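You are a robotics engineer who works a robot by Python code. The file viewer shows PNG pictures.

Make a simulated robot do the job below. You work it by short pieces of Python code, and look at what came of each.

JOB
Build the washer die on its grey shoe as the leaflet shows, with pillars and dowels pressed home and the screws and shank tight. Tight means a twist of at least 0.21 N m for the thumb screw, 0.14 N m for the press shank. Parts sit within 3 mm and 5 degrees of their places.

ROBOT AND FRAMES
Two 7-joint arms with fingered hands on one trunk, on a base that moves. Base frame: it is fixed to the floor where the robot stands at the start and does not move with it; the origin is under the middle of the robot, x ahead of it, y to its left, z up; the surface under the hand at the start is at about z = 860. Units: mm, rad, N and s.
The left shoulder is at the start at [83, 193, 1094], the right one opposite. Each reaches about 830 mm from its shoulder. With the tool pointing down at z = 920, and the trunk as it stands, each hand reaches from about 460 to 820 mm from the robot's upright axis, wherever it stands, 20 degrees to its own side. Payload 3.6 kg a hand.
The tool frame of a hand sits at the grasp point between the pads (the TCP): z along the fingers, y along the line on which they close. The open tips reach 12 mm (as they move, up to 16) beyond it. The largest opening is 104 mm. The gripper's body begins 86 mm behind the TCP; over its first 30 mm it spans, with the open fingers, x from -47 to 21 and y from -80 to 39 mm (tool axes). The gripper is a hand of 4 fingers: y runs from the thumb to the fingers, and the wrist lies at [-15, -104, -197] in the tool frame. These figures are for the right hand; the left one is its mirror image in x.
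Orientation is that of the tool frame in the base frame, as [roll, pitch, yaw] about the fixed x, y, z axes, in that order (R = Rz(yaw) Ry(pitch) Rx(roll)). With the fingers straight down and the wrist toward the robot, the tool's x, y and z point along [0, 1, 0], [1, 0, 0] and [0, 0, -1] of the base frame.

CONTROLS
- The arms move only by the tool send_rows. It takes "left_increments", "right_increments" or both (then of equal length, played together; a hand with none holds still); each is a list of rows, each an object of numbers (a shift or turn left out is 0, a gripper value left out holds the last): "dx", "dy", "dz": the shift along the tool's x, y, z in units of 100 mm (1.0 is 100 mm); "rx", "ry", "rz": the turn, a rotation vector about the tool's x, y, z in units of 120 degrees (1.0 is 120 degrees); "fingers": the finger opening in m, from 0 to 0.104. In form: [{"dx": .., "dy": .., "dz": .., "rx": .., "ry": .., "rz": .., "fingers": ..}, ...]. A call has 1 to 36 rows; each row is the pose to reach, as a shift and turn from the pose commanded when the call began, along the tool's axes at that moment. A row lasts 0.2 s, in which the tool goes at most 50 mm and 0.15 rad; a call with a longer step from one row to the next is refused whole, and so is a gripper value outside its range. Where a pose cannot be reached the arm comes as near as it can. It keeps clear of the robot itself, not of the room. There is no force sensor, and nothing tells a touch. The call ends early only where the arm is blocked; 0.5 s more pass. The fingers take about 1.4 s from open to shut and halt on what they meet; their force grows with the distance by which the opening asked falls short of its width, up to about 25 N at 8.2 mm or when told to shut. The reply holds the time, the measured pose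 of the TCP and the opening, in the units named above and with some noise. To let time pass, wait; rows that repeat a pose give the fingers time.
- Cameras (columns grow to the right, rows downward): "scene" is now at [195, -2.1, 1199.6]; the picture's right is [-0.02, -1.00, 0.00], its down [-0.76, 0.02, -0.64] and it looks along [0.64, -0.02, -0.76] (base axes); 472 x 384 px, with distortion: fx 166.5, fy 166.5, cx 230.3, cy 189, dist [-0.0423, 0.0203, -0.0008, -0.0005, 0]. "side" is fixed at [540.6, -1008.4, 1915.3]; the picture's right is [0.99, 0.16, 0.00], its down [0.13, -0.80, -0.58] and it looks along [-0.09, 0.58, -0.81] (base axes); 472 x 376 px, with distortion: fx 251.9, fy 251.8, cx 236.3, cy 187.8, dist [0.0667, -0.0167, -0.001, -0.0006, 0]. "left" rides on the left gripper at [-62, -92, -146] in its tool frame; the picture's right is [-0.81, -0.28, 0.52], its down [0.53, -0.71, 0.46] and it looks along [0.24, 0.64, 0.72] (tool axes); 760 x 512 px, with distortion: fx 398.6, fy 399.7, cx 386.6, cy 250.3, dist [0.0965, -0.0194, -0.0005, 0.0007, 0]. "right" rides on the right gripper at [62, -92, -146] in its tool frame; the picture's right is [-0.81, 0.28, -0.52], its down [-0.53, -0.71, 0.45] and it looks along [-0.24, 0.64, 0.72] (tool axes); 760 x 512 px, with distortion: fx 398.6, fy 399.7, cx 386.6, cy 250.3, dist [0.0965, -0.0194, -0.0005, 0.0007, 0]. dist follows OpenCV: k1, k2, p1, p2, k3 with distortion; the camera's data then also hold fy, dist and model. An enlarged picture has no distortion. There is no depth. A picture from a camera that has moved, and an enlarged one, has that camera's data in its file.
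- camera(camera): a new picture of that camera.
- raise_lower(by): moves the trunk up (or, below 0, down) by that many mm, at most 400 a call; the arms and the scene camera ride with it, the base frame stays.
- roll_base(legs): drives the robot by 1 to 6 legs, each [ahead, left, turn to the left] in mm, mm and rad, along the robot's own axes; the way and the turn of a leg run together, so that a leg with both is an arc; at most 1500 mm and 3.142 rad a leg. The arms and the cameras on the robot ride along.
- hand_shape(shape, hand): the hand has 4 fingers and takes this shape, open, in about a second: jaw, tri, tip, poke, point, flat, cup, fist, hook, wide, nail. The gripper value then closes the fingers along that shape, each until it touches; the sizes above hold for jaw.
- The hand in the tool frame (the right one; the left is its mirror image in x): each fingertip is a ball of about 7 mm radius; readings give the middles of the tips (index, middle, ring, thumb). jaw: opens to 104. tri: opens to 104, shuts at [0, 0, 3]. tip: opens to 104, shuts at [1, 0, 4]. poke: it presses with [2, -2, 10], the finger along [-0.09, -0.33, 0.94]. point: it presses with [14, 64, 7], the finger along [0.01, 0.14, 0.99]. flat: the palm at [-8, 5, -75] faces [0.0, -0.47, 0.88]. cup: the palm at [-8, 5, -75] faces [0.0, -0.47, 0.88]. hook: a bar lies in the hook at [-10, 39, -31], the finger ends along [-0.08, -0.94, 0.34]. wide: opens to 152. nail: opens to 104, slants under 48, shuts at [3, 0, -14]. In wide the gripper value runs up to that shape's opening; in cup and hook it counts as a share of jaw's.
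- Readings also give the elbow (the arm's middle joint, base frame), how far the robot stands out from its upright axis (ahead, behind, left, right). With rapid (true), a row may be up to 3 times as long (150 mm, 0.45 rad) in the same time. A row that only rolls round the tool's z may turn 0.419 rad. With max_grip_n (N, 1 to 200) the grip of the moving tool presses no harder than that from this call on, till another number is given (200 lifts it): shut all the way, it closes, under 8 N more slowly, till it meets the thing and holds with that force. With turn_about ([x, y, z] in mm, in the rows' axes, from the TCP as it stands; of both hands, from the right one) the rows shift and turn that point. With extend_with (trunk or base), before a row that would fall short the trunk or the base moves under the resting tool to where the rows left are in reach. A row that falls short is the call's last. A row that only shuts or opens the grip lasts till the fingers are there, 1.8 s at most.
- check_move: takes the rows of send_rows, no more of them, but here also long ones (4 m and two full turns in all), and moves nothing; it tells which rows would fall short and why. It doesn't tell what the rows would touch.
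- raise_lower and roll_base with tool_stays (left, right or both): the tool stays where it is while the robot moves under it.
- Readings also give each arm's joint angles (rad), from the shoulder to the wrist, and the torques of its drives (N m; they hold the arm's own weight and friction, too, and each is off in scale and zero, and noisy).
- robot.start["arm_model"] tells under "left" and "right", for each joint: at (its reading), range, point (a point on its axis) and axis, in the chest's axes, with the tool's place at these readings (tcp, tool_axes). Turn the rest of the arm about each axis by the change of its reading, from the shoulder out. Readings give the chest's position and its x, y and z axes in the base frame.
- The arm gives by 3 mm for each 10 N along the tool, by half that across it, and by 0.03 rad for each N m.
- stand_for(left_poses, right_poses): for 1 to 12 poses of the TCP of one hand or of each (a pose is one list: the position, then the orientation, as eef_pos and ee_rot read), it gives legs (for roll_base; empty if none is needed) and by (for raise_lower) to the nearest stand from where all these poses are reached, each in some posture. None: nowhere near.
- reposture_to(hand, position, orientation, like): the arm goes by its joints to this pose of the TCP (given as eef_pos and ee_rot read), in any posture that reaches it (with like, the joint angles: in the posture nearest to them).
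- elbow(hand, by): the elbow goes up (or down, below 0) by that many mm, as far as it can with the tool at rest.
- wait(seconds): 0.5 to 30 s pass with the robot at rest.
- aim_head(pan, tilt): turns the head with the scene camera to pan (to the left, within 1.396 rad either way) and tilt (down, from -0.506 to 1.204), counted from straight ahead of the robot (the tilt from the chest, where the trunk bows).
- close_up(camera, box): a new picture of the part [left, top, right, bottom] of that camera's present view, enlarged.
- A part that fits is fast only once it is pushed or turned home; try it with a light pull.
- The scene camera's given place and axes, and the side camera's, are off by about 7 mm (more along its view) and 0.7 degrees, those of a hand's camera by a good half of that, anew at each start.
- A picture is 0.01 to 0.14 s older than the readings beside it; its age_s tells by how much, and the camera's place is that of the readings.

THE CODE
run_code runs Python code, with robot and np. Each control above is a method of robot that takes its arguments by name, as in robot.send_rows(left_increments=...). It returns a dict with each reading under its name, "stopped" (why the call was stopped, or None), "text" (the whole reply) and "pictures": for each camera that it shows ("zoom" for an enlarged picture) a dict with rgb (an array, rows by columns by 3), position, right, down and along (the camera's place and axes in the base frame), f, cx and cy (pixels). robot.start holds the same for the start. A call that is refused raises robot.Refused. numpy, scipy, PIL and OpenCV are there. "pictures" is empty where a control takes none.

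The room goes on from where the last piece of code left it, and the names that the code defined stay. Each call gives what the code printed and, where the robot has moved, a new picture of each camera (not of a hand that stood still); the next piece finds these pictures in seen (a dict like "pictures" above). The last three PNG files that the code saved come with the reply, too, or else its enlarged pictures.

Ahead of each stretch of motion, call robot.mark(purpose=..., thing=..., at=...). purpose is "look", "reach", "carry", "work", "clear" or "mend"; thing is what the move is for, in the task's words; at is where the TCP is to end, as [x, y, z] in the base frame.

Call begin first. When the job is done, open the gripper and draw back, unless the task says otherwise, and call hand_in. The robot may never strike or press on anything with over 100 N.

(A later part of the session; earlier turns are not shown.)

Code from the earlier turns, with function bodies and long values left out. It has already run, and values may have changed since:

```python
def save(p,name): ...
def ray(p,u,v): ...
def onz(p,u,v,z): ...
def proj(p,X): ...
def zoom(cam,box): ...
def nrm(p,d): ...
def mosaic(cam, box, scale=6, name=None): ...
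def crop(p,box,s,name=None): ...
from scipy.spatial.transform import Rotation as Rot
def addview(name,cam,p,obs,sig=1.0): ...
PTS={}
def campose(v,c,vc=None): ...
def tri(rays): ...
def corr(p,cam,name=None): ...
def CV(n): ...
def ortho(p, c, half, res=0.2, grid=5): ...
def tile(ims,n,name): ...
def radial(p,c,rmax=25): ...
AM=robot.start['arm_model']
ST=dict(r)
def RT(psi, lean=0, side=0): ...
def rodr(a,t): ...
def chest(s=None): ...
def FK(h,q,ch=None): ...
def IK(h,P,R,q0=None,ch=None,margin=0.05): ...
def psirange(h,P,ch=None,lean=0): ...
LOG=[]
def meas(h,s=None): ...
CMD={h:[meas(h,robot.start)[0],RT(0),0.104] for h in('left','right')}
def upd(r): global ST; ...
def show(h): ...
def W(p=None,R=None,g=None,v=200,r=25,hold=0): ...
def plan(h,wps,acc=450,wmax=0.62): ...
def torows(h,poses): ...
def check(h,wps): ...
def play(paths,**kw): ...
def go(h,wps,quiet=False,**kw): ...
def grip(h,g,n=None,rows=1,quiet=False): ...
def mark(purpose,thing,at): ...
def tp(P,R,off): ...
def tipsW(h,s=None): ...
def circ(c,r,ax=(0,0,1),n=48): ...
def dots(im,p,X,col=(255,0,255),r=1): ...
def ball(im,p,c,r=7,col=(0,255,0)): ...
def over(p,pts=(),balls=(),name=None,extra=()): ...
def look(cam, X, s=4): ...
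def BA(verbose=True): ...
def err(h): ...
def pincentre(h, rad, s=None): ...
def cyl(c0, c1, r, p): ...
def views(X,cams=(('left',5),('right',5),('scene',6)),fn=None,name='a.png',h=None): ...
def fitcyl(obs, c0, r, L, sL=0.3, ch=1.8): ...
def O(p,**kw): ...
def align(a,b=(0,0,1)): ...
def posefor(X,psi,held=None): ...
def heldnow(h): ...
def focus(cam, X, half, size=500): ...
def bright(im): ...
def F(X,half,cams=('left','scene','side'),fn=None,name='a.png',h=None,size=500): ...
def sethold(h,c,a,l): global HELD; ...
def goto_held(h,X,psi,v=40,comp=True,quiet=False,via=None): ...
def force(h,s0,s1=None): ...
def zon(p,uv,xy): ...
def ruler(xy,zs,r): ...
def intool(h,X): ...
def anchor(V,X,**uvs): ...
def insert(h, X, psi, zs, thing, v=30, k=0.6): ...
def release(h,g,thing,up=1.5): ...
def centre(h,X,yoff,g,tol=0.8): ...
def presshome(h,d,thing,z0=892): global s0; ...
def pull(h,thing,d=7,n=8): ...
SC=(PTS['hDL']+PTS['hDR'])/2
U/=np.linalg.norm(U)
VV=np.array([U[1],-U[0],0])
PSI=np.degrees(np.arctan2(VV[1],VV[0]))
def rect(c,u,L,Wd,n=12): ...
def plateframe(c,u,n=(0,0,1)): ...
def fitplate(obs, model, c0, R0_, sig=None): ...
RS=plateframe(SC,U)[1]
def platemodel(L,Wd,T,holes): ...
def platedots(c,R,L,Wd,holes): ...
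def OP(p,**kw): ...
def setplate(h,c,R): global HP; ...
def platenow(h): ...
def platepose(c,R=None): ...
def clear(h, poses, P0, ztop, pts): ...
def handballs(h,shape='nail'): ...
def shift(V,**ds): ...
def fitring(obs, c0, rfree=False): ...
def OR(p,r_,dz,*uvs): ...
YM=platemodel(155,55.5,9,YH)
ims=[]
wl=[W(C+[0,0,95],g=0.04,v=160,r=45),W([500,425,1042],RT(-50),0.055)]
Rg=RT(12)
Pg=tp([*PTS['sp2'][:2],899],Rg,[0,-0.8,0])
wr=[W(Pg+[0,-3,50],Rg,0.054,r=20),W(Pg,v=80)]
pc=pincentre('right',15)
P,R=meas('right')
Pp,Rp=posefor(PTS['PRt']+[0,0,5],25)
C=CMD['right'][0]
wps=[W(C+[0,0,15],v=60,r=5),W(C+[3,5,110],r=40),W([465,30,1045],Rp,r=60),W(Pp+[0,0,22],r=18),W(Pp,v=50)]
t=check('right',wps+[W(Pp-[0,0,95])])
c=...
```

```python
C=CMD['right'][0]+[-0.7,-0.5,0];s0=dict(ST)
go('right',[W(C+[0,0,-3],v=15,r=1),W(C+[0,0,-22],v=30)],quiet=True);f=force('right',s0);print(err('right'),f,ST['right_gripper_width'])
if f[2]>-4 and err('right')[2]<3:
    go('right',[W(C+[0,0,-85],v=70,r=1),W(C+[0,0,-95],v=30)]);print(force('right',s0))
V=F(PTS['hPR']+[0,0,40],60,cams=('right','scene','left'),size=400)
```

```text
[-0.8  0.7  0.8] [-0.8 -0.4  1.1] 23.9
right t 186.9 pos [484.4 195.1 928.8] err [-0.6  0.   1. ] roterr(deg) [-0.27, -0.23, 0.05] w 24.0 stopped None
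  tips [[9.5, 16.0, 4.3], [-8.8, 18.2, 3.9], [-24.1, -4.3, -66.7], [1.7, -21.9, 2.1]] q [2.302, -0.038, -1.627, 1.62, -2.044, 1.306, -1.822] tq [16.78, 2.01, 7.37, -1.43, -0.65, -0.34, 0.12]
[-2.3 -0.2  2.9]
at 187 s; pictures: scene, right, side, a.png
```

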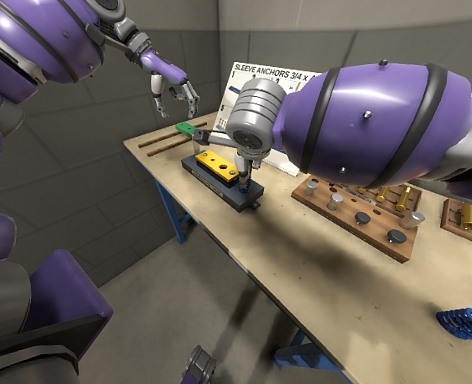

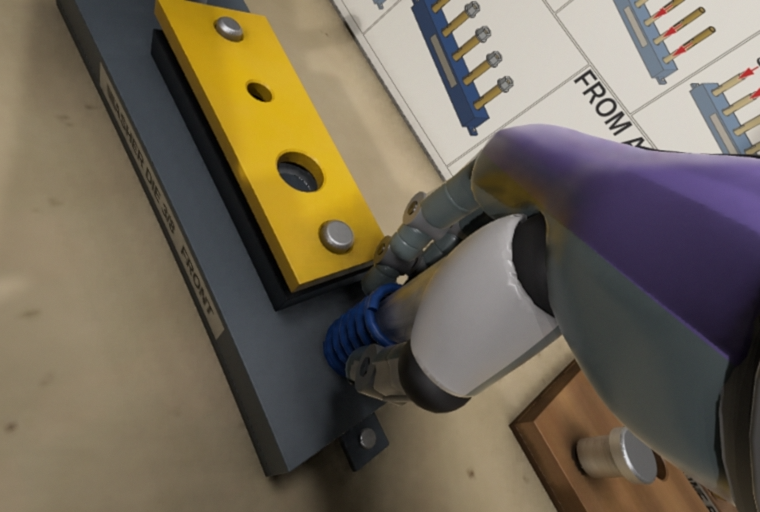

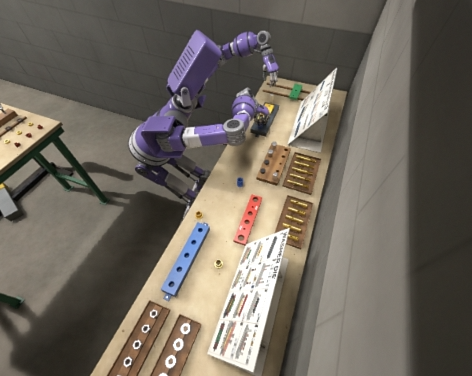

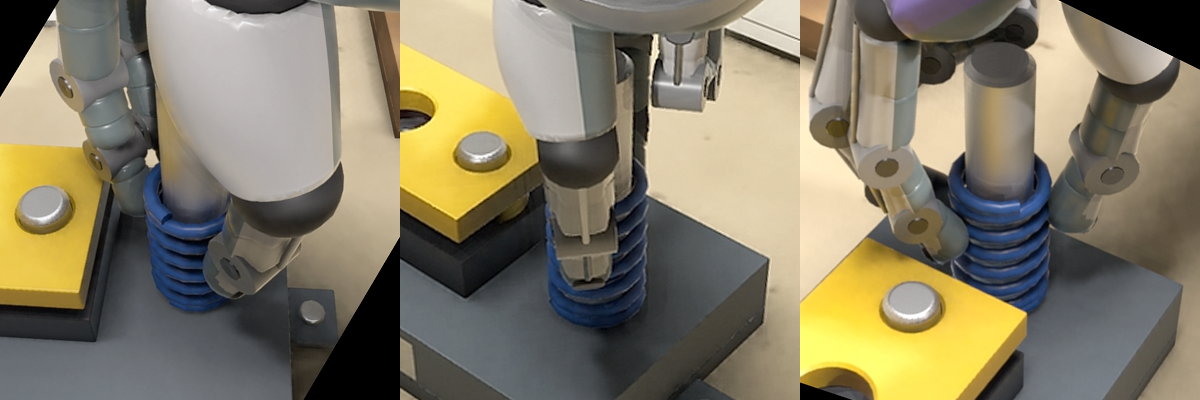

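```python
C=CMD['right'][0];go('right',[W(C+[0,0,-1.5],v=25)],quiet=True)
Pm=release('right',0.039,'right spring',up=3)
Rb=RT(-40);Pb=tp([*PTS['bush2'][:2],879.5],Rb,[0,-0.8,0])
wr=[W(Pm+[0,0,100],v=150,r=25),W([450,-100,1035],RT(10),0.05,r=80),W([420,-480,1020],RT(-25),r=80),W(Pb+[0,10,90],Rb,r=40),W(Pb+[0,0,28],v=120)]
Rg=RT(-55);Pg=tp([*PTS['sp1'][:2],899],Rg,[0,-0.8,0])
wl=[W([450,100,1035],Rg,0.054,r=80),W(Pg+[0,10,100],r=45),W(Pg+[0,0,25],v=140,r=5),W(Pg,v=70)]
pr=plan('right',wr);pl=[tuple(CMD['left'])]*9+plan('left',wl)
n=max(len(pr),len(pl));pr+=[pr[-1]]*(n-len(pr));pl+=[pl[-1]]*(n-len(pl))
print(n,min(np.linalg.norm(a_[0]-b_[0]) for a_,b_ in zip(pr,pl)))
t=robot.check_move(right_increments=torows('right',pr[:36]),left_increments=torows('left',pl[:36]))['text'];print(t)
print(psirange('right',Pb))
```

```text
31 233.65289869863796
every row is in reach
left fingertips at the last pose, as now bent (base frame): [[440.0, -265.0, 896.0], [455.0, -256.0, 896.0], [444.0, -212.0, 955.0], [408.0, -203.0, 897.0]]
right fingertips at the last pose, as now bent (base frame): [[428.0, -666.0, 903.0], [417.0, -681.0, 903.0], [383.0, -673.0, 970.0], [383.0, -639.0, 904.0]]
[[-170, -30], [10, 40]]
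at 188 s; pictures: scene, right, side
```

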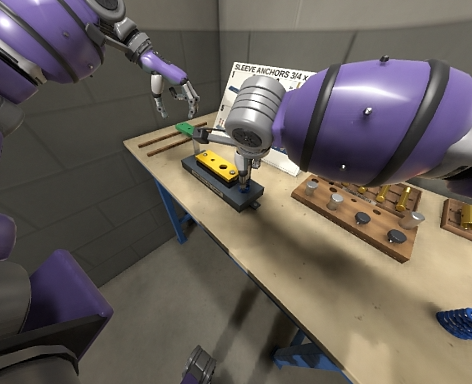

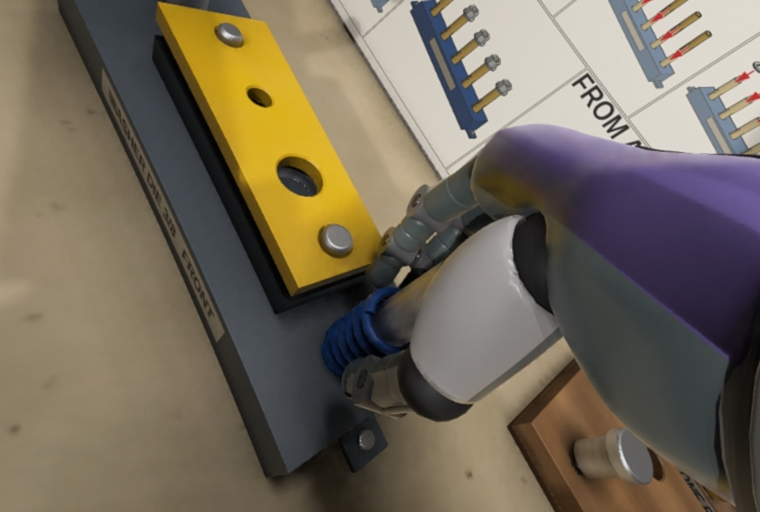

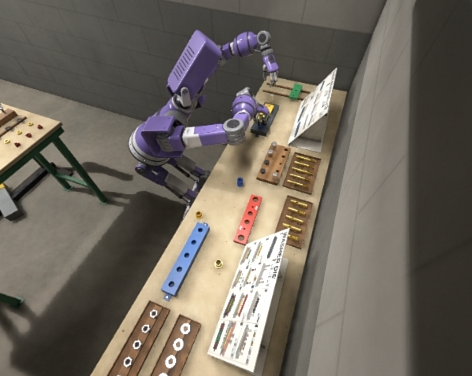

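```python
mark('reach','left spring and far bush',Pg)
play({'left':pl,'right':pr});show('left');show('right');print(intool('left',PTS['sp1']),intool('right',PTS['bush2']))
q1=focus('left',PTS['sp1']-[0,0,15],45,400);q2=focus('right',PTS['bush2'],45,400);q3=focus('side',PTS['bush2'],45,400)
bz=lambda q:[circ(PTS['bush2'],13.9,n=32),circ([*PTS['bush2'][:2],861.3],18,n=32)]
tile([over(q1,balls=tipsW('left')[[0,1,3]],extra=[cyl(PTS['sp1'],PTS['sp1']-[0,0,46],15,q1)]),over(q2,balls=tipsW('right')[[0,1,3]],extra=bz(q2)),over(q3,extra=bz(q3))],3,'a.png')
```

```text
left t 195.1 pos [ 427.3 -231.5  902.3] err [-0.5  0.7  3.3] roterr(deg) [-0.07, -0.05, 0.12] w 53.9 stopped None
  tips [[-9.4, 34.5, 4.3], [9.1, 34.6, 3.7], [24.5, -6.7, -55.3], [0.0, -35.8, 3.4]] q [2.238, -0.038, -1.632, 1.682, 1.157, -1.051, 0.908] tq [13.44, 0.94, 6.89, -1.13, -0.52, 0.6, -0.09]
right t 195.1 pos [ 404.3 -658.2  906.6] err [ 0.7 -0.2 -0.9] roterr(deg) [-0.01, -0.19, 0.08] w 48.9 stopped None
  tips [[8.9, 32.1, 3.8], [-9.3, 32.4, 4.4], [-24.4, -6.7, -55.1], [-0.8, -32.7, 3.2]] q [2.339, 1.798, -1.669, 1.548, -1.916, 1.079, -2.628] tq [3.9, -3.18, 7.04, 0.41, -0.28, -0.69, 0.15]
[ 0.1  1.7 -5.2] [-0.3  0.1 24.6]
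at 195 s; pictures: scene, right, left, side, a.png
```

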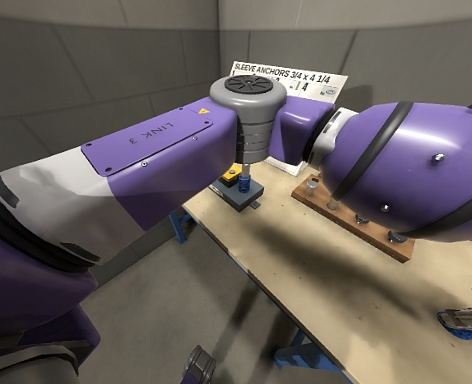

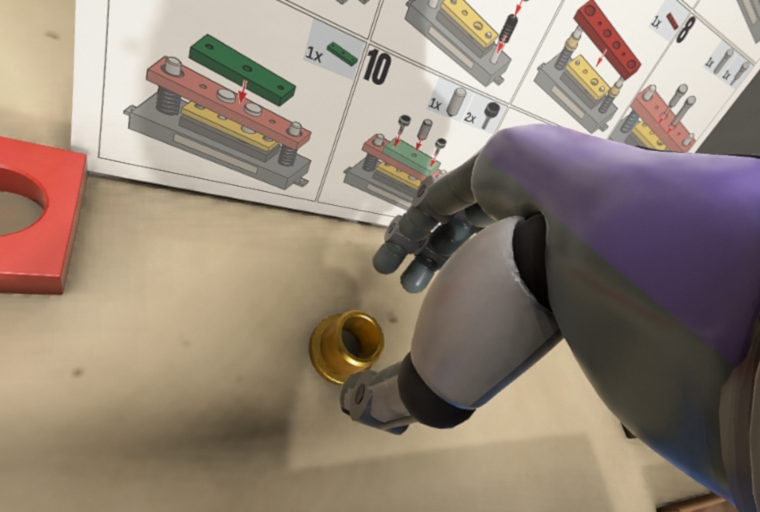

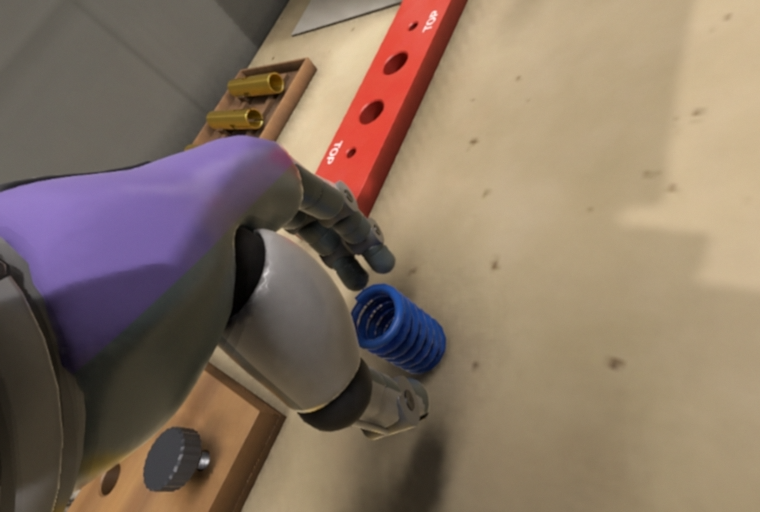

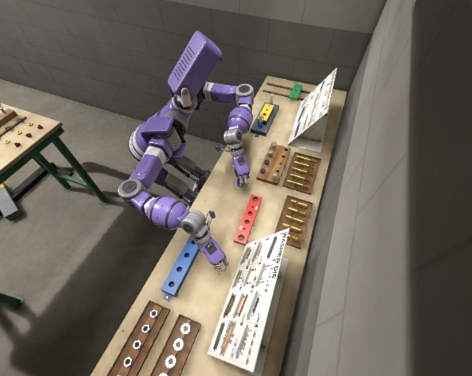

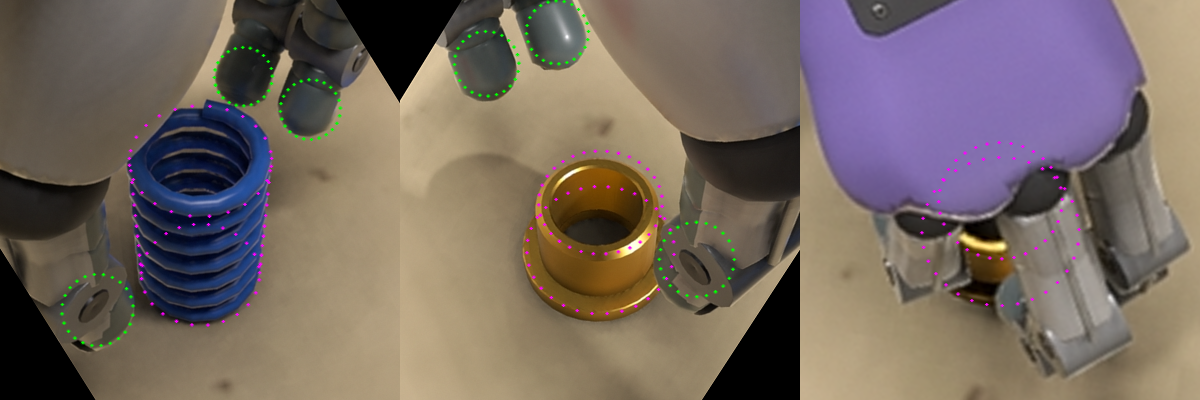

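```python
a1=zoom('right',[400,0,760,180]);a2=zoom('right',[330,70,530,210])
tile([a1['rgb'],a2['rgb']],2,'b.png')
Xb=onz(q2,197,204,882.5);print('bush2',Xb,intool('right',Xb))
grip('left',0.0,n=6);pc=pincentre('left',15);print(pc)
P,R=meas('left')
HELD=dict(b=np.array([pc[0]/2,pc[1],P[2]-861.2]),a=np.array([0,0,1.]),L=46)
Pp,Rp=posefor(PTS['PLt']+[0,0,5],-30);C=CMD['left'][0]
wps=[W(C+[0,0,15],v=60,r=5),W(C+[3,10,120],r=50),W([460,130,1055],Rp,r=70),W(Pp+[0,0,24],r=20),W(Pp,v=50)]
t=check('left',wps+[W(Pp-[0,0,95])]);print(clear('left',plan('left',wps),PTS['hPR'],981,[(0,0,30,18)]))
if 'every row is in reach' in t and pc[2]>18:
    mark('carry','left spring',Pp-[0,0,92])
    go('left',wps);c,a,b=heldnow('left');print(pincentre('left',15))
    V=F(PTS['PLt']+[0,0,20],45,size=450,fn=lambda q:[cyl(c,b,15,q),circ(PTS['PLt']-[0,0,30],10,n=16)])
```

```text
bush2 [ 404.4 -656.9  882.5] [ 1.  -0.8 24.1]
left t 197.0 pos [ 428.6 -231.5  901.5] err [0.8 0.7 2.5] roterr(deg) [-0.02, -0.01, 0.12] w 25.7 stopped None
  tips [[-8.4, 17.3, 3.3], [8.3, 18.9, 4.6], [25.7, -7.3, -59.8], [-0.8, -21.8, 3.1]] q [2.236, -0.038, -1.635, 1.682, 1.155, -1.049, 0.909] tq [13.92, 1.34, 7.12, -0.19, -0.56, 0.55, -0.16]
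[ 1.8 -1.  20.9]
28 rows: every row is in reach
left fingertips at the last pose, as now bent (base frame): [[543.0, 387.0, 928.0], [551.0, 401.0, 928.0], [538.0, 428.0, 992.0], [513.0, 414.0, 929.0]]
(25.4, 14, 0)
left t 202.2 pos [ 530.5  403.4 1025.4] err [-1.1  0.2 -0.9] roterr(deg) [-0.14, -0.02, -0.24] w 25.6 stopped None
  tips [[-8.4, 17.3, 3.3], [8.3, 18.9, 4.6], [25.3, -3.7, -66.1], [-0.8, -21.8, 3.1]] q [2.267, 1.337, -1.307, 1.518, 1.789, -1.34, -0.321] tq [9.81, -1.21, 7.06, 0.38, 0.22, 0.82, -0.1]
[ 1.8 -1.  20.9]
at 202 s; pictures: scene, left, side, b.png, a.png
```

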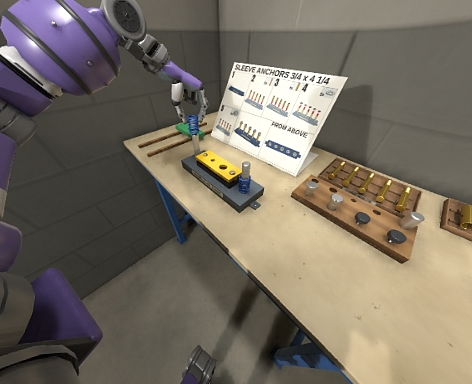

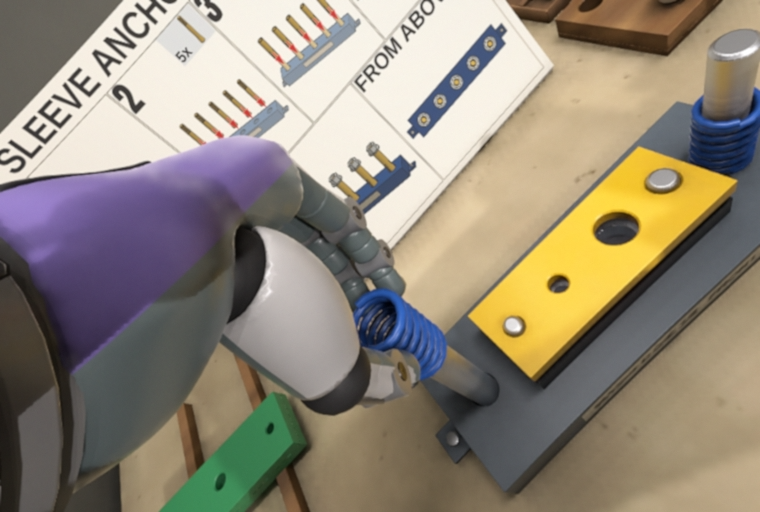

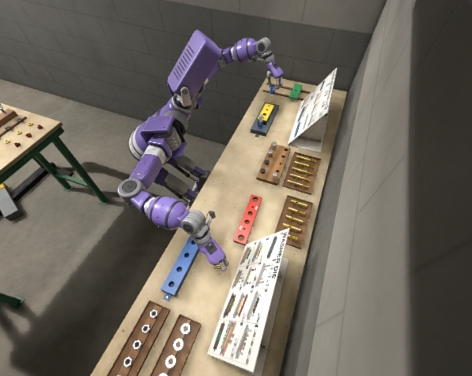

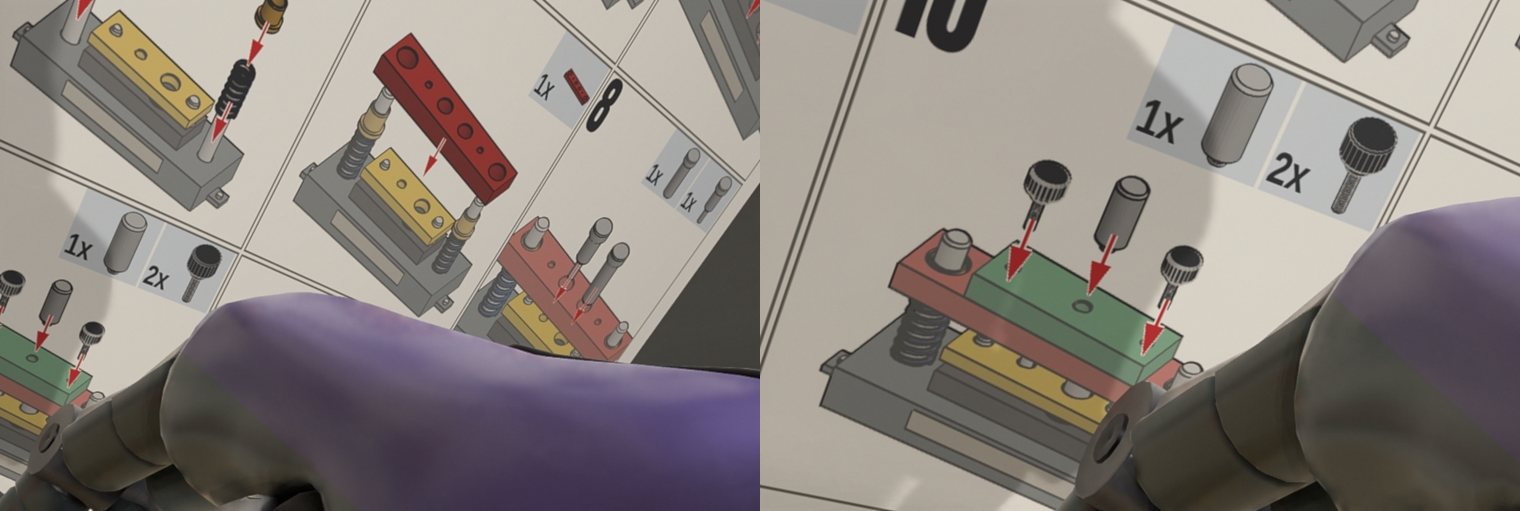

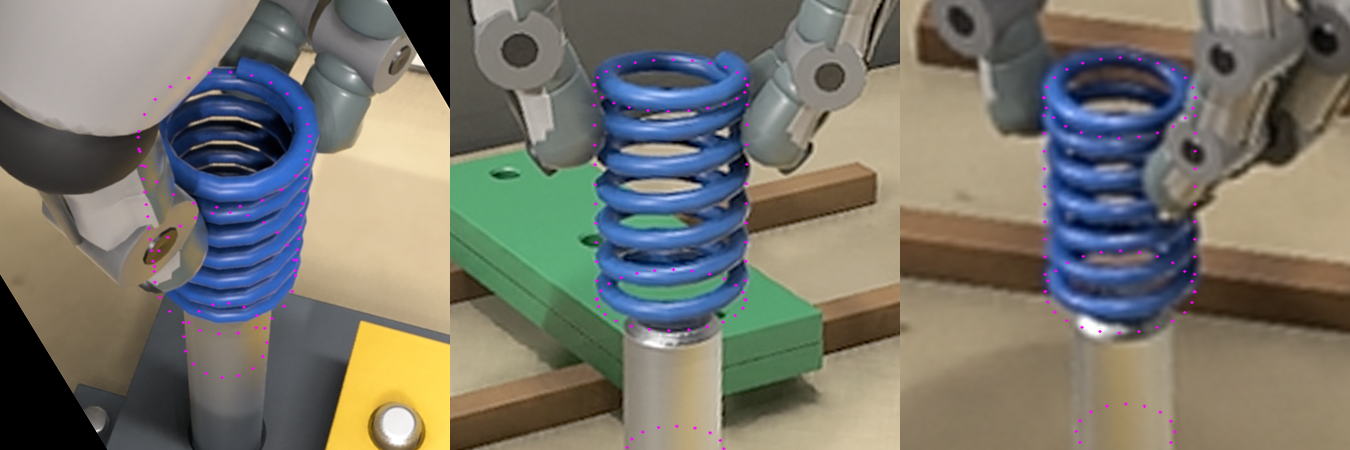

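```python
C=CMD['left'][0]+[0.3,0,0];s0=dict(ST)
go('left',[W(C+[0,0,-3],v=15,r=1),W(C+[0,0,-22],v=30)],quiet=True);f=force('left',s0);print(err('left'),f,ST['left_gripper_width'])
if f[2]>-4 and err('left')[2]<3.5:
    go('left',[W(C+[0,0,-85],v=70,r=1),W(C+[0,0,-96],v=30)]);print(force('left',s0))
V=F(PTS['hPL']+[0,0,40],60,size=350)
```

```text
[0.3 0.3 0.5] [-0.9  1.4  0.9] 25.6
left t 205.3 pos [531.2 403.1 932.5] err [-0.7 -0.1  2.2] roterr(deg) [-0.14, -0.02, -0.24] w 26.0 stopped None
  tips [[-9.4, 16.9, 4.0], [8.4, 18.6, 4.5], [25.3, -3.7, -66.1], [-0.8, -21.8, 3.1]] q [2.056, 1.403, -1.36, 1.599, 1.785, -1.084, -0.377] tq [9.34, 1.3, 7.16, -0.01, 0.13, 0.84, -0.09]
[-3.7  2.9  1.2]
at 205 s; pictures: scene, left, side, a.png
```

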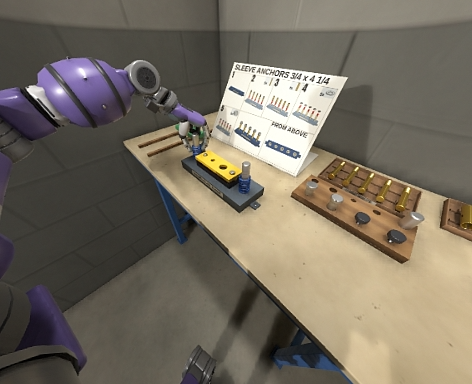

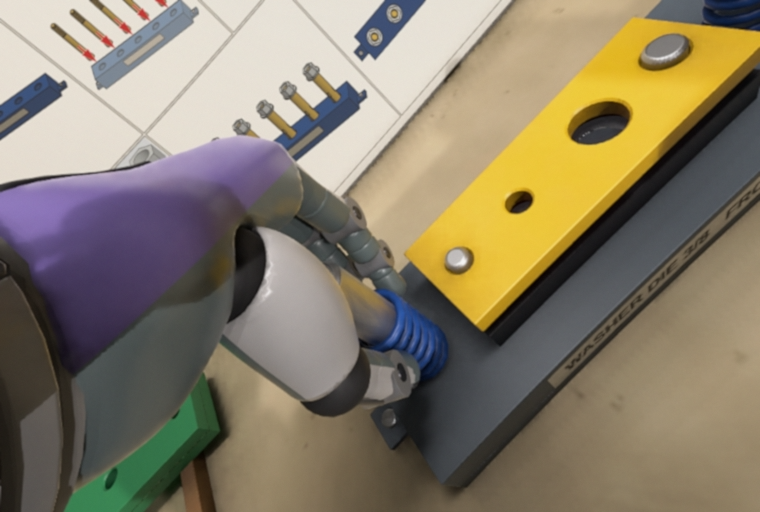

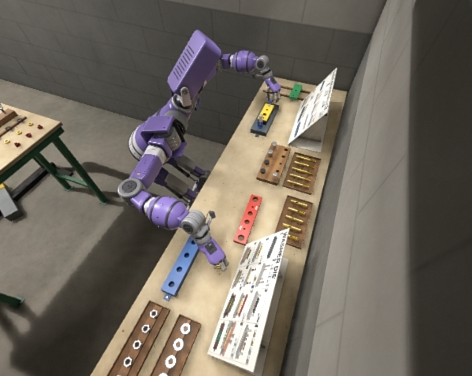

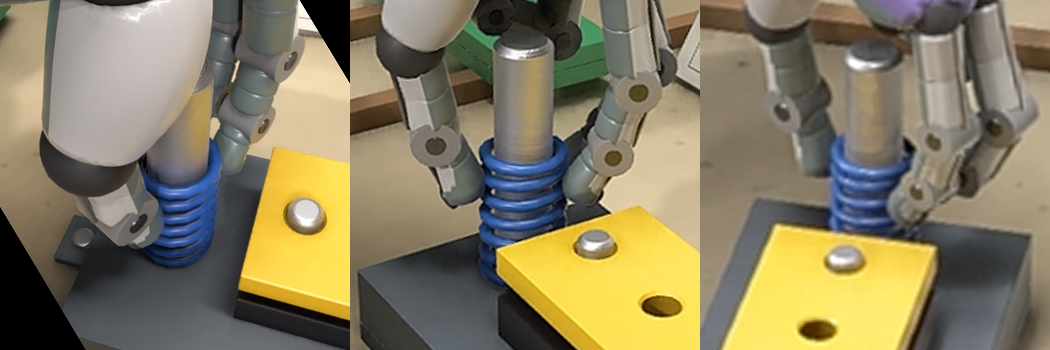

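```python
C=CMD['left'][0];go('left',[W(C+[0,0,-1.5],v=25)],quiet=True)
Pm=release('left',0.042,'left spring',up=2)
PTS['bush2']=Xb
wl=[W(Pm+[0,0,90],v=150,r=25),W([505,440,1065],RT(-45),0.05)]
C=CMD['right'][0];R=CMD['right'][1];wr=[W(C+R@[1.0,-1.3,0]+[0,0,-27],g=0.044,v=60)]
mark('reach','far bush',wr[0]['p'])
play({'left':plan('left',wl),'right':plan('right',wr)});show('right');print(intool('right',Xb))
grip('right',0.0,n=7);pc=pincentre('right',13.9);print(pc)
P,R=meas('right')
HELD=dict(b=np.array([pc[0]/2,pc[1],P[2]-861.2]),a=np.array([0,0,1.]),L=21.5)
Pp,Rp=posefor(PTS['PRt']+[0,0,4],22);C=CMD['right'][0]
wps=[W(C+[0,0,15],v=60,r=5),W(C+[0,15,110],r=50),W([430,-350,1020],RT(-5),r=80),W([465,30,1030],Rp,r=60),W(Pp+[0,0,24],r=20),W(Pp,v=50)]
t=check('right',wps+[W(Pp-[0,0,50])])
if 'every row is in reach' in t and pc[2]>17:
    mark('carry','far bush',Pp-[0,0,48])
    go('right',wps);c,a,b=heldnow('right');print(pincentre('right',13.9))
    V=F(PTS['PRt']+[0,0,8],35,cams=('right','scene','left'),fn=lambda q:[circ(c,13.9,a,32),circ(b,18,a,32),circ(PTS['PRt']-[0,0,25],10,n=16)])
```

```text
right t 208.5 pos [ 404.6 -656.2  881.4] err [1.3 0.2 0.9] roterr(deg) [-0.01, -0.19, 0.08] w 44.1 stopped None
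  tips [[9.5, 29.4, 4.1], [-8.9, 29.2, 3.6], [-24.4, -6.7, -55.1], [0.1, -30.1, 3.7]] q [2.292, 1.799, -1.738, 1.555, -1.929, 0.974, -2.581] tq [4.57, -2.14, 7.81, 0.15, -0.34, -0.6, 0.1]
[-0.7  0.4 -1.1]
right t 210.2 pos [ 404.7 -656.2  881.5] err [1.4 0.2 1. ] roterr(deg) [-0.01, -0.19, 0.08] w 21.7 stopped None
  tips [[8.9, 16.7, 4.7], [-8.5, 16.0, 4.2], [-24.8, -7.5, -59.4], [0.7, -21.0, 3.2]] q [2.292, 1.799, -1.738, 1.555, -1.929, 0.974, -2.581] tq [4.18, -1.81, 7.53, 0.17, -0.28, -0.62, 0.15]
[ 0.9 -1.3 19.7]
31 rows: every row is in reach
right fingertips at the last pose, as now bent (base frame): [[498.0, 208.0, 951.0], [504.0, 191.0, 951.0], [489.0, 168.0, 1014.0], [466.0, 187.0, 952.0]]
right t 216.5 pos [ 486.2  193.6 1004.1] err [-0.2  0.4 -1.2] roterr(deg) [-0.06, -0.31, 0.13] w 21.0 stopped None
  tips [[8.7, 14.7, 3.7], [-8.7, 16.2, 4.9], [-25.7, -4.4, -66.5], [-0.8, -20.9, 3.4]] q [2.435, -0.051, -1.52, 1.555, -1.902, 1.401, -1.869] tq [15.87, 1.95, 7.01, -1.99, -0.84, -0.35, 0.16]
[-1.5 -1.7 19.3]
at 217 s; pictures: scene, right, left, side, a.png
```

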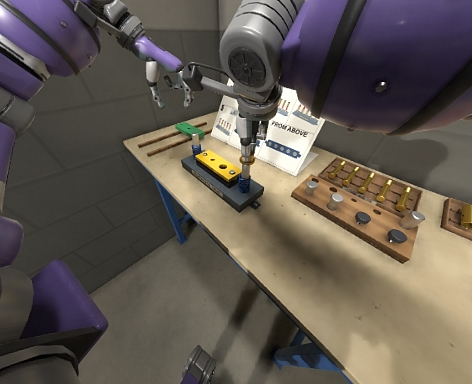

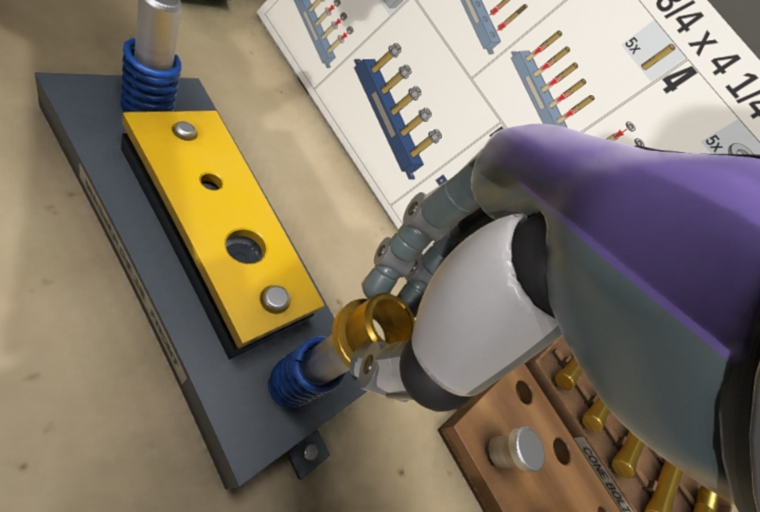

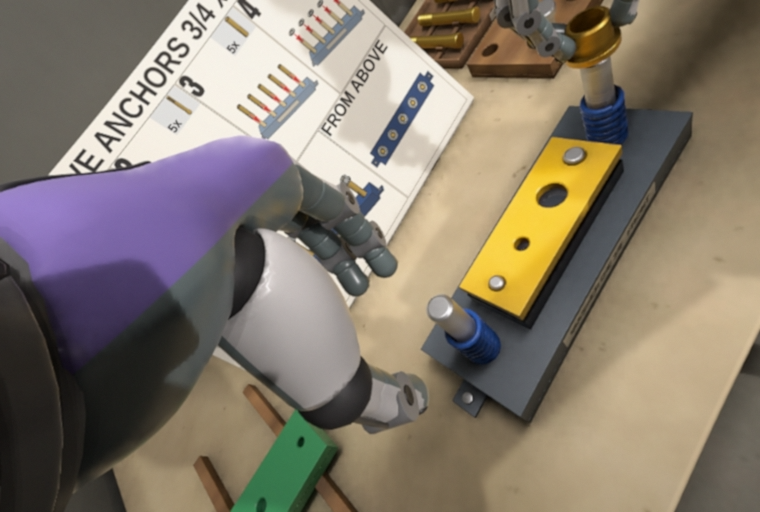

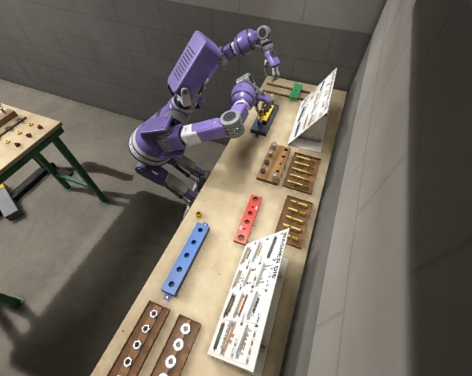

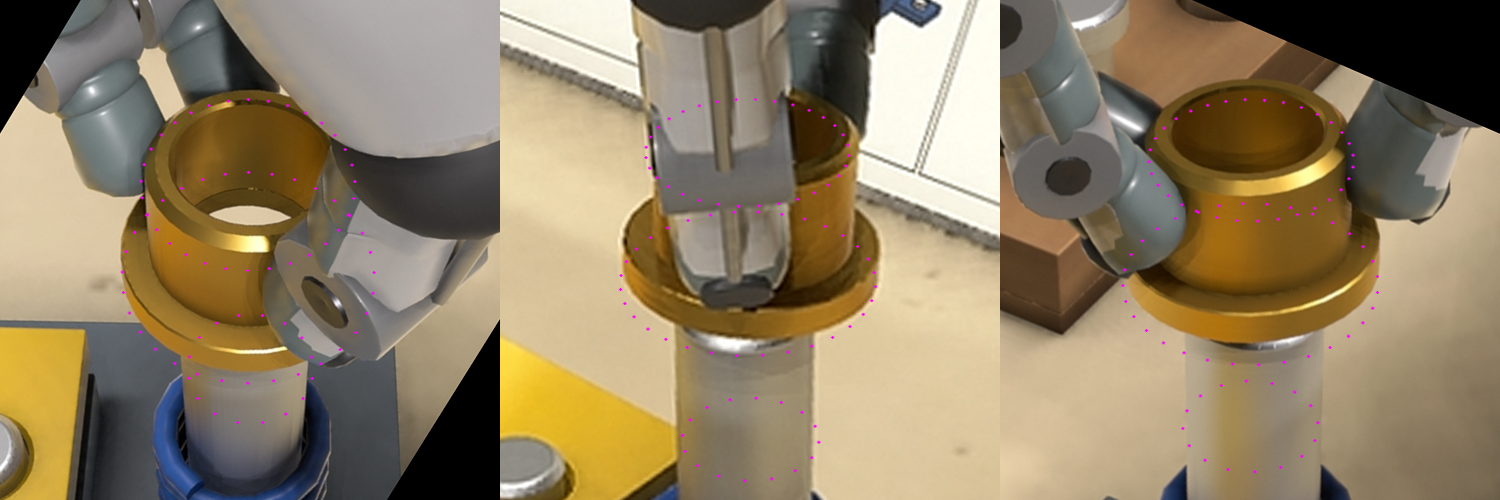

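```python
shift(V,right=(-5,0),scene=(-5,0),left=(3,0))
obs=OR(V['left'],10.7,0,(173,130),(320,126),(247,87),(247,172))+OR(V['left'],18,17.7,(129,268),(379,247))+OR(V['left'],18,21.3,(252,336))+OR(V['right'],10.7,0,(173,172),(250,103),(250,224))+OR(V['right'],18,17.7,(122,250))+OR(V['right'],18,21.3,(245,371))+OR(V['scene'],18,17.7,(122,250),(381,248))+OR(V['scene'],18,21.3,(252,338))
c,a=fitring(obs,c);sethold('right',c,a,21.5);print(c+21.5*a-PTS['PRt'])
d=insert('right',PTS['hPR'],22,[982.5],'far bush',v=25,k=0.5)
C=CMD['right'][0]-0.7*d*[1,1,0];s0=dict(ST)
go('right',[W(C+[0,0,-2],v=12,r=1),W(C+[0,0,-15],v=25)]);f=force('right',s0);print(f)
V=F(PTS['PRt']+[0,0,-5],35,cams=('right','scene','left'),size=350)
```

```text
top [ 486.2  191.5 1007.7] tilt [-2.9  2.5] res [-0.2 -0.9  0.7 -0.6  0.2 -0.3 -0.3  0.2 -0.5  0.2 -0.1  0.7  0.3  0.2  0.1]
held [-0.6 -1.5 17.8] [ 3.6 -2. ]
[ 0.1 -0.7  5.3]
lined up, off [1.  0.4 0. ]
right t 219.2 pos [484.6 194.2 985.6] err [-0.  -0.4  0.3] roterr(deg) [0.15, -0.06, 0.14] w 21.0 stopped None
  tips [[8.7, 14.7, 3.7], [-8.7, 16.2, 4.9], [-25.7, -4.4, -66.5], [-0.8, -20.9, 3.4]] q [2.429, -0.077, -1.573, 1.585, -1.963, 1.408, -1.826] tq [15.5, 2.71, 7.17, -1.85, -0.87, -0.21, 0.19]
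[ 0.6  1.8 -1.6]
at 219 s; pictures: scene, right, side, a.png
```

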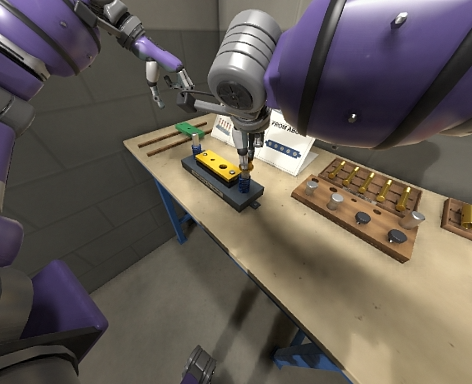

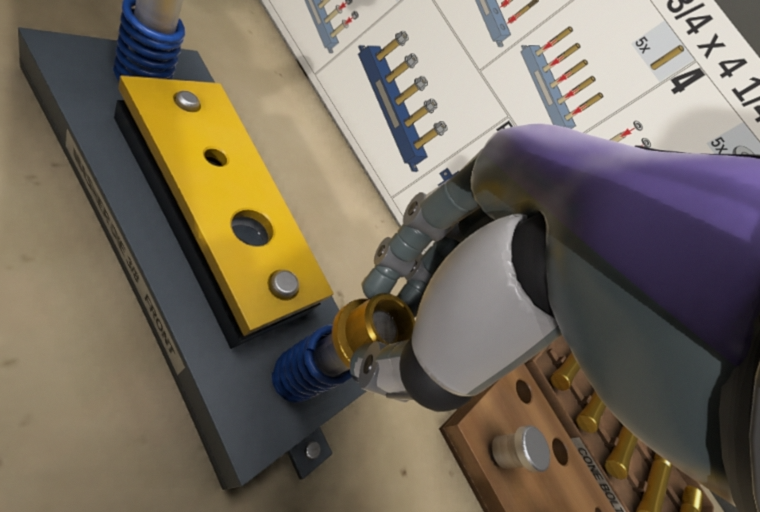

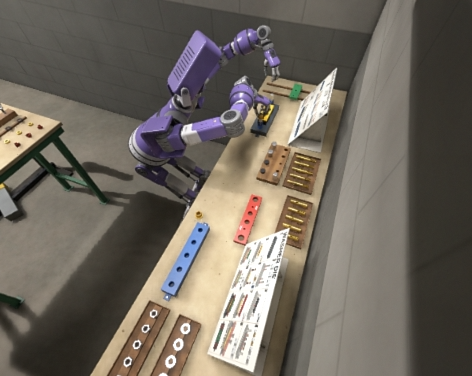

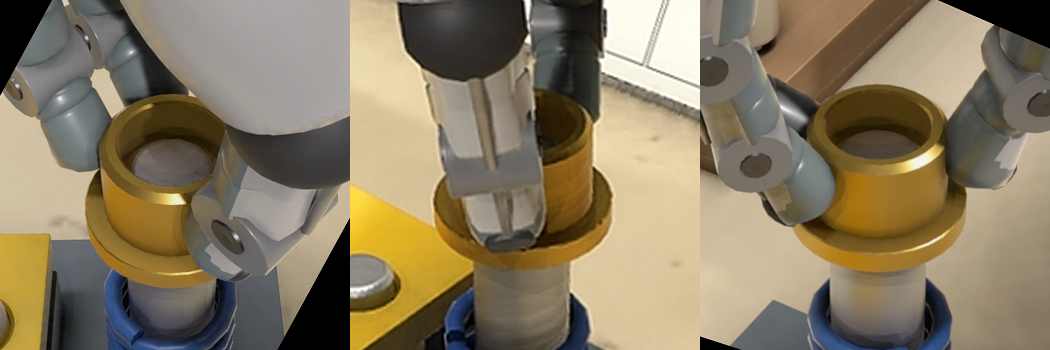

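```python
C=CMD['right'][0]
go('right',[W(C+[0,0,-31],v=45)]);print(force('right',s0))
Pm=release('right',0.042,'far bush',up=1)
DC=(PTS['dA']+PTS['dF'])/2;DU=PTS['dA']-PTS['dF'];DU[2]=0;print(np.linalg.norm(DU),np.linalg.norm(PTS['dB']-PTS['dE']),np.linalg.norm(PTS['dC']-PTS['dD']));DU/=np.linalg.norm(DU);dpsi=np.degrees(np.arctan2(DU[1],DU[0]))-90
GC=PTS['gM'].copy();GU=PTS['gL']-PTS['gR'];GU[2]=0;GU/=np.linalg.norm(GU);gpsi=np.degrees(np.arctan2(GU[1],GU[0]))-90;print(DC,dpsi,GC,gpsi)
def chest_at(x,y,th):
    o,Cc=chest();b=np.array([-2.2,0.6,0]);Rz=Rot.from_euler('z',th,degrees=True).as_matrix()
    return Rz@(o-b)+[x,y,0],Rz@Cc
Q0={h:[np.array(L[h+'_joint angles']) for L in LOG[::7]] for h in('left','right')}
def reach(h,P,psi,ch,margin=0.08):
    for q0 in Q0[h][::-1][:5]+Q0[h][:1]:
        q,ok=IK(h,np.array(P,float),RT(psi),q0,ch,margin)
        if ok: return 1
    return 0
for u_ in(150,220,290):
  for v_ in(-40,0,40):
    for th in(0,-12):
        xy=u_*U+v_*VV;ch=chest_at(xy[0],xy[1],th)
        print(u_,v_,th,'PL',[reach('right',[*PTS['hPL'][:2],1020],p_,ch) for p_ in(15,35,55)],'red',[reach('right',[*DC[:2],z_],dpsi,ch) for z_ in(872,1000)],'shoe',[reach('right',[*SC[:2],z_],PSI,ch) for z_ in(950,1020)],'green',[reach('left',[*GC[:2],z_],gpsi,ch) for z_ in(884,990)],'Lshoe',[reach('left',[*SC[:2],z_],PSI,ch) for z_ in(965,1030)])
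```

```text
right t 220.4 pos [484.7 194.5 957.4] err [ 0.1 -0.1  3.1] roterr(deg) [0.3, -0.13, 0.03] w 21.3 stopped None
  tips [[8.1, 15.2, 2.9], [-8.2, 15.7, 4.6], [-25.7, -4.4, -66.5], [-0.8, -20.9, 3.4]] q [2.388, -0.079, -1.618, 1.609, -2.018, 1.382, -1.78] tq [12.86, 1.58, 5.37, -0.71, -0.06, -0.14, 0.15]
[-1.1  1.8 -7.5]
216.7729008789814 124.34951509034461 48.18093713328783
[ 499.5 -425.9  878.1] -10.500953772930771 [688.5 602.6 890.5] -12.516452394353493
150 -40 0 PL [1, 1, 1] red [0, 0] shoe [1, 1] green [1, 1] Lshoe [1, 1]
150 -40 -12 PL [0, 0, 0] red [0, 0] shoe [0, 0] green [1, 1] Lshoe [1, 1]
150 0 0 PL [1, 1, 1] red [0, 0] shoe [1, 1] green [1, 1] Lshoe [1, 1]
150 0 -12 PL [0, 0, 0] red [0, 0] shoe [0, 0] green [1, 1] Lshoe [1, 1]
150 40 0 PL [0, 1, 1] red [0, 0] shoe [1, 1] green [1, 1] Lshoe [0, 1]
150 40 -12 PL [0, 0, 0] red [0, 0] shoe [0, 0] green [1, 1] Lshoe [0, 0]
220 -40 0 PL [1, 1, 1] red [0, 0] shoe [1, 1] green [1, 1] Lshoe [1, 1]
220 -40 -12 PL [0, 1, 1] red [0, 0] shoe [1, 1] green [1, 1] Lshoe [1, 1]
220 0 0 PL [1, 1, 1] red [0, 0] shoe [1, 1] green [1, 1] Lshoe [1, 1]
220 0 -12 PL [0, 1, 1] red [0, 0] shoe [1, 1] green [1, 1] Lshoe [0, 1]
220 40 0 PL [1, 1, 1] red [0, 0] shoe [1, 1] green [1, 1] Lshoe [0, 1]
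220 40 -12 PL [0, 1, 1] red [0, 0] shoe [1, 1] green [1, 1] Lshoe [0, 0]
290 -40 0 PL [1, 1, 1] red [0, 0] shoe [1, 1] green [1, 1] Lshoe [1, 1]
290 -40 -12 PL [1, 1, 1] red [0, 0] shoe [1, 1] green [1, 1] Lshoe [1, 1]
290 0 0 PL [1, 1, 1] red [0, 0] shoe [1, 1] green [1, 1] Lshoe [1, 1]
290 0 -12 PL [1, 1, 1] red [0, 0] shoe [1, 1] green [1, 1] Lshoe [0, 1]
290 40 0 PL [1, 1, 1] red [0, 0] shoe [1, 1] green [1, 1] Lshoe [1, 1]
290 40 -12 PL [1, 1, 1] red [0, 0] shoe [1, 1] green [1, 1] Lshoe [0, 0]
at 222 s; pictures: scene, right, side
```

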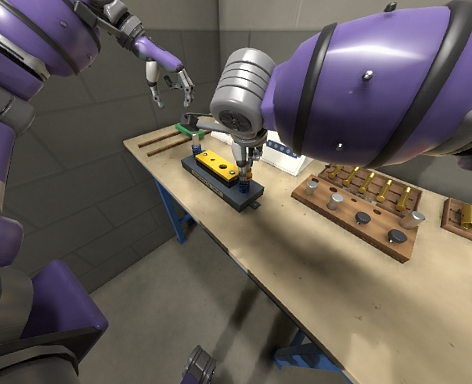

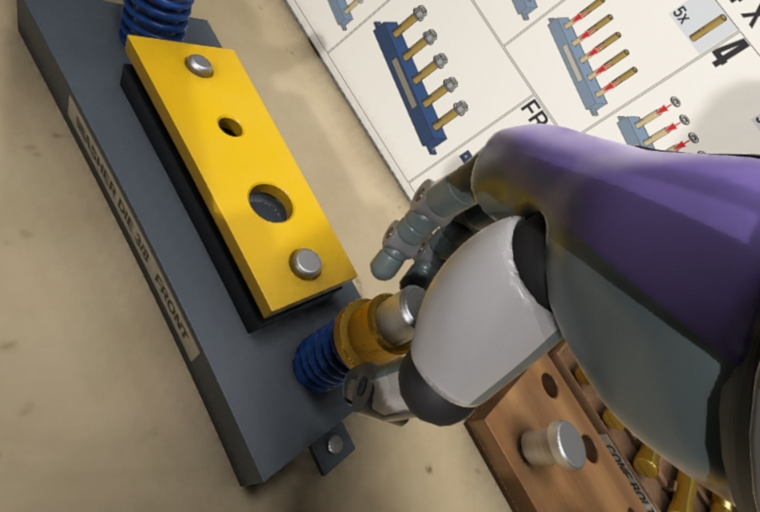

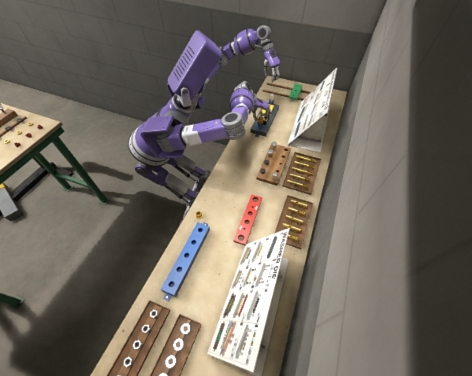

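```python
def pose6(P,psi): return [float(P[0]),float(P[1]),float(P[2]),np.pi,0,float(np.radians(psi+90))]
Rr=dict(red=[pose6([*DC[:2],872],dpsi),pose6([*DC[:2],980],dpsi)],shoe=[pose6([*SC[:2],950],PSI),pose6([*SC[:2],1010],PSI)],PL=[pose6([*PTS['hPL'][:2],1010],35),pose6([*PTS['hPL'][:2],955],35)],b1=[pose6([*PTS['bush1'][:2],880],-60)])
Lg=[pose6([*GC[:2],884],gpsi),pose6([*SC[:2],1000],PSI)]
for ks,l_ in((['red','shoe'],None),(['red','shoe','PL'],None),(['red','PL'],None),(['shoe','PL'],Lg),(['b1','PL'],None),(['red'],None)):
    kw=dict(right_poses=sum([Rr[k] for k in ks],[]))
    if l_: kw['left_poses']=l_
    print(ks,bool(l_),robot.stand_for(**kw)['text'].replace('\n',' '))
rg=np.array(AM['right']['range'])
def reach2(h,P,psi,ch,margin=0.08,n=12):
    rng=np.random.default_rng(1);rg=np.array(AM[h]['range'])
    for i in range(n):
        q0=np.array(Q0[h][rng.integers(len(Q0[h]))])+rng.normal(0,0.5,7)
        q,ok=IK(h,np.array(P,float),RT(psi),q0,ch,margin)
        if ok: return q.round(2).tolist()
for u_ in(0,60,100,150,200):
    xy=u_*U;ch=chest_at(xy[0],xy[1],0);print(u_,reach2('right',[*DC[:2],872],dpsi,ch),reach2('right',[*SC[:2],1010],PSI,ch),reach2('right',[*PTS['hPL'][:2],1015],40,ch))
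```

```text
['red', 'shoe'] False legs: [[75.0, 150.0, 0.0]] by: 0.0
['red', 'shoe', 'PL'] False legs: [[75.0, 150.0, 0.0]] by: 0.0
['red', 'PL'] False legs: [[150.0, 150.0, 0.0]] by: 0.0
['shoe', 'PL'] True legs: [[150.0, 300.0, 0.0]] by: 100.0
['b1', 'PL'] False legs: [[150.0, 150.0, 0.0]] by: 0.0
['red'] False legs: [] by: 0.0
0 [2.07, 1.56, -1.57, 1.95, -2.01, 0.98, -2.43] None None
60 [2.1, 1.64, -1.6, 1.83, -1.87, 0.9, -2.66] None None
100 [2.11, 1.67, -1.61, 1.72, -1.77, 0.87, -2.83] [2.47, -0.28, -1.52, 1.31, -1.9, 1.75, -1.4] None
150 None [2.46, -0.11, -1.51, 1.56, -1.88, 1.79, -1.32] [2.35, -0.21, -1.41, 1.25, -1.88, 1.29, -2.32]
200 None [2.46, 0.04, -1.49, 1.77, -1.86, 1.82, -1.27] [2.34, -0.04, -1.4, 1.5, -1.88, 1.32, -2.25]
at 222 s; pictures: scene, side
```

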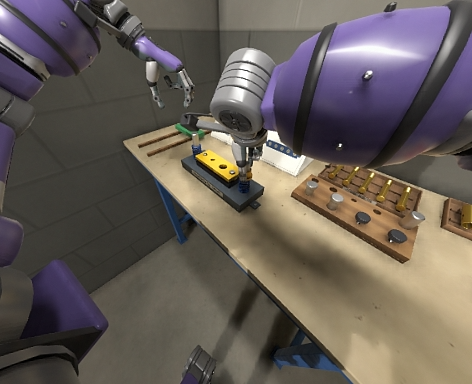

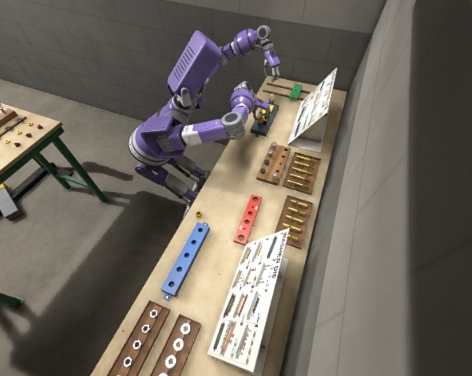

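```python
seeds={'red':[2.11,1.67,-1.61,1.72,-1.77,0.87,-2.83],'shoe':[2.46,-0.11,-1.51,1.56,-1.88,1.79,-1.32],'PL':[2.35,-0.21,-1.41,1.25,-1.88,1.29,-2.32],'green':[1.9,1.1,-0.9,0.8,1.6,-1.3,-0.6],'Ls':[2.2,1.3,-1.3,2.0,1.4,-1.2,0.5]}
def marg(h,P,psi,ch,q0):
    best=-1
    for m in(0.0,0.08,0.16,0.25):
        q,ok=IK(h,np.array(P,float),RT(psi),q0,ch,m)
        if not ok:break
        best=m;q0=q
    return best
for x_,y_,th in[(25,115,0),(30,135,0),(60,130,0),(75,150,0),(60,150,-5),(40,120,5),(60,110,5),(40,100,10),(70,130,5),(75,170,0)]:
    ch=chest_at(x_,y_,th)
    print((x_,y_,th),'red',[marg('right',[*DC[:2],z_],dpsi,ch,seeds['red']) for z_ in(872,950)],'shoe',[marg('right',[*SC[:2],z_],PSI,ch,seeds['shoe']) for z_ in(955,1010)],'PL',[marg('right',[*PTS['hPL'][:2],z_],42,ch,seeds['PL']) for z_ in(957,1020)],'green',marg('left',[*GC[:2],884],gpsi,ch,seeds['green']),'Ls',[marg('left',[*SC[:2],z_],PSI,ch,seeds['Ls']) for z_ in(965,1020)])
```

```text
(25, 115, 0) red [0.08, 0.0] shoe [0.16, 0.16] PL [0.08, 0.08] green 0.25 Ls [0.16, 0.25]
(30, 135, 0) red [0.0, -1] shoe [0.25, 0.25] PL [0.16, 0.16] green 0.25 Ls [0.16, 0.25]
(60, 130, 0) red [0.0, -1] shoe [0.16, 0.16] PL [0.16, 0.16] green 0.25 Ls [0.08, 0.16]
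(75, 150, 0) red [-1, -1] shoe [0.25, 0.25] PL [0.16, 0.16] green 0.25 Ls [0.0, 0.08]
(60, 150, -5) red [-1, -1] shoe [0.16, 0.16] PL [0.08, 0.08] green 0.25 Ls [0.0, 0.08]
(40, 120, 5) red [0.0, 0.0] shoe [0.25, 0.25] PL [0.25, 0.16] green 0.25 Ls [0.25, 0.25]
(60, 110, 5) red [0.08, 0.0] shoe [0.25, 0.25] PL [0.16, 0.16] green 0.25 Ls [0.16, 0.25]
(40, 100, 10) red [0.08, 0.0] shoe [0.25, 0.25] PL [0.25, 0.25] green 0.25 Ls [0.25, 0.25]
(70, 130, 5) red [-1, -1] shoe [0.25, 0.25] PL [0.25, 0.25] green 0.25 Ls [0.08, 0.16]
(75, 170, 0) red [-1, -1] shoe [0.25, 0.25] PL [0.25, 0.25] green 0.25 Ls [0.0, 0.08]
at 222 s; pictures: none, as the robot has not moved
```

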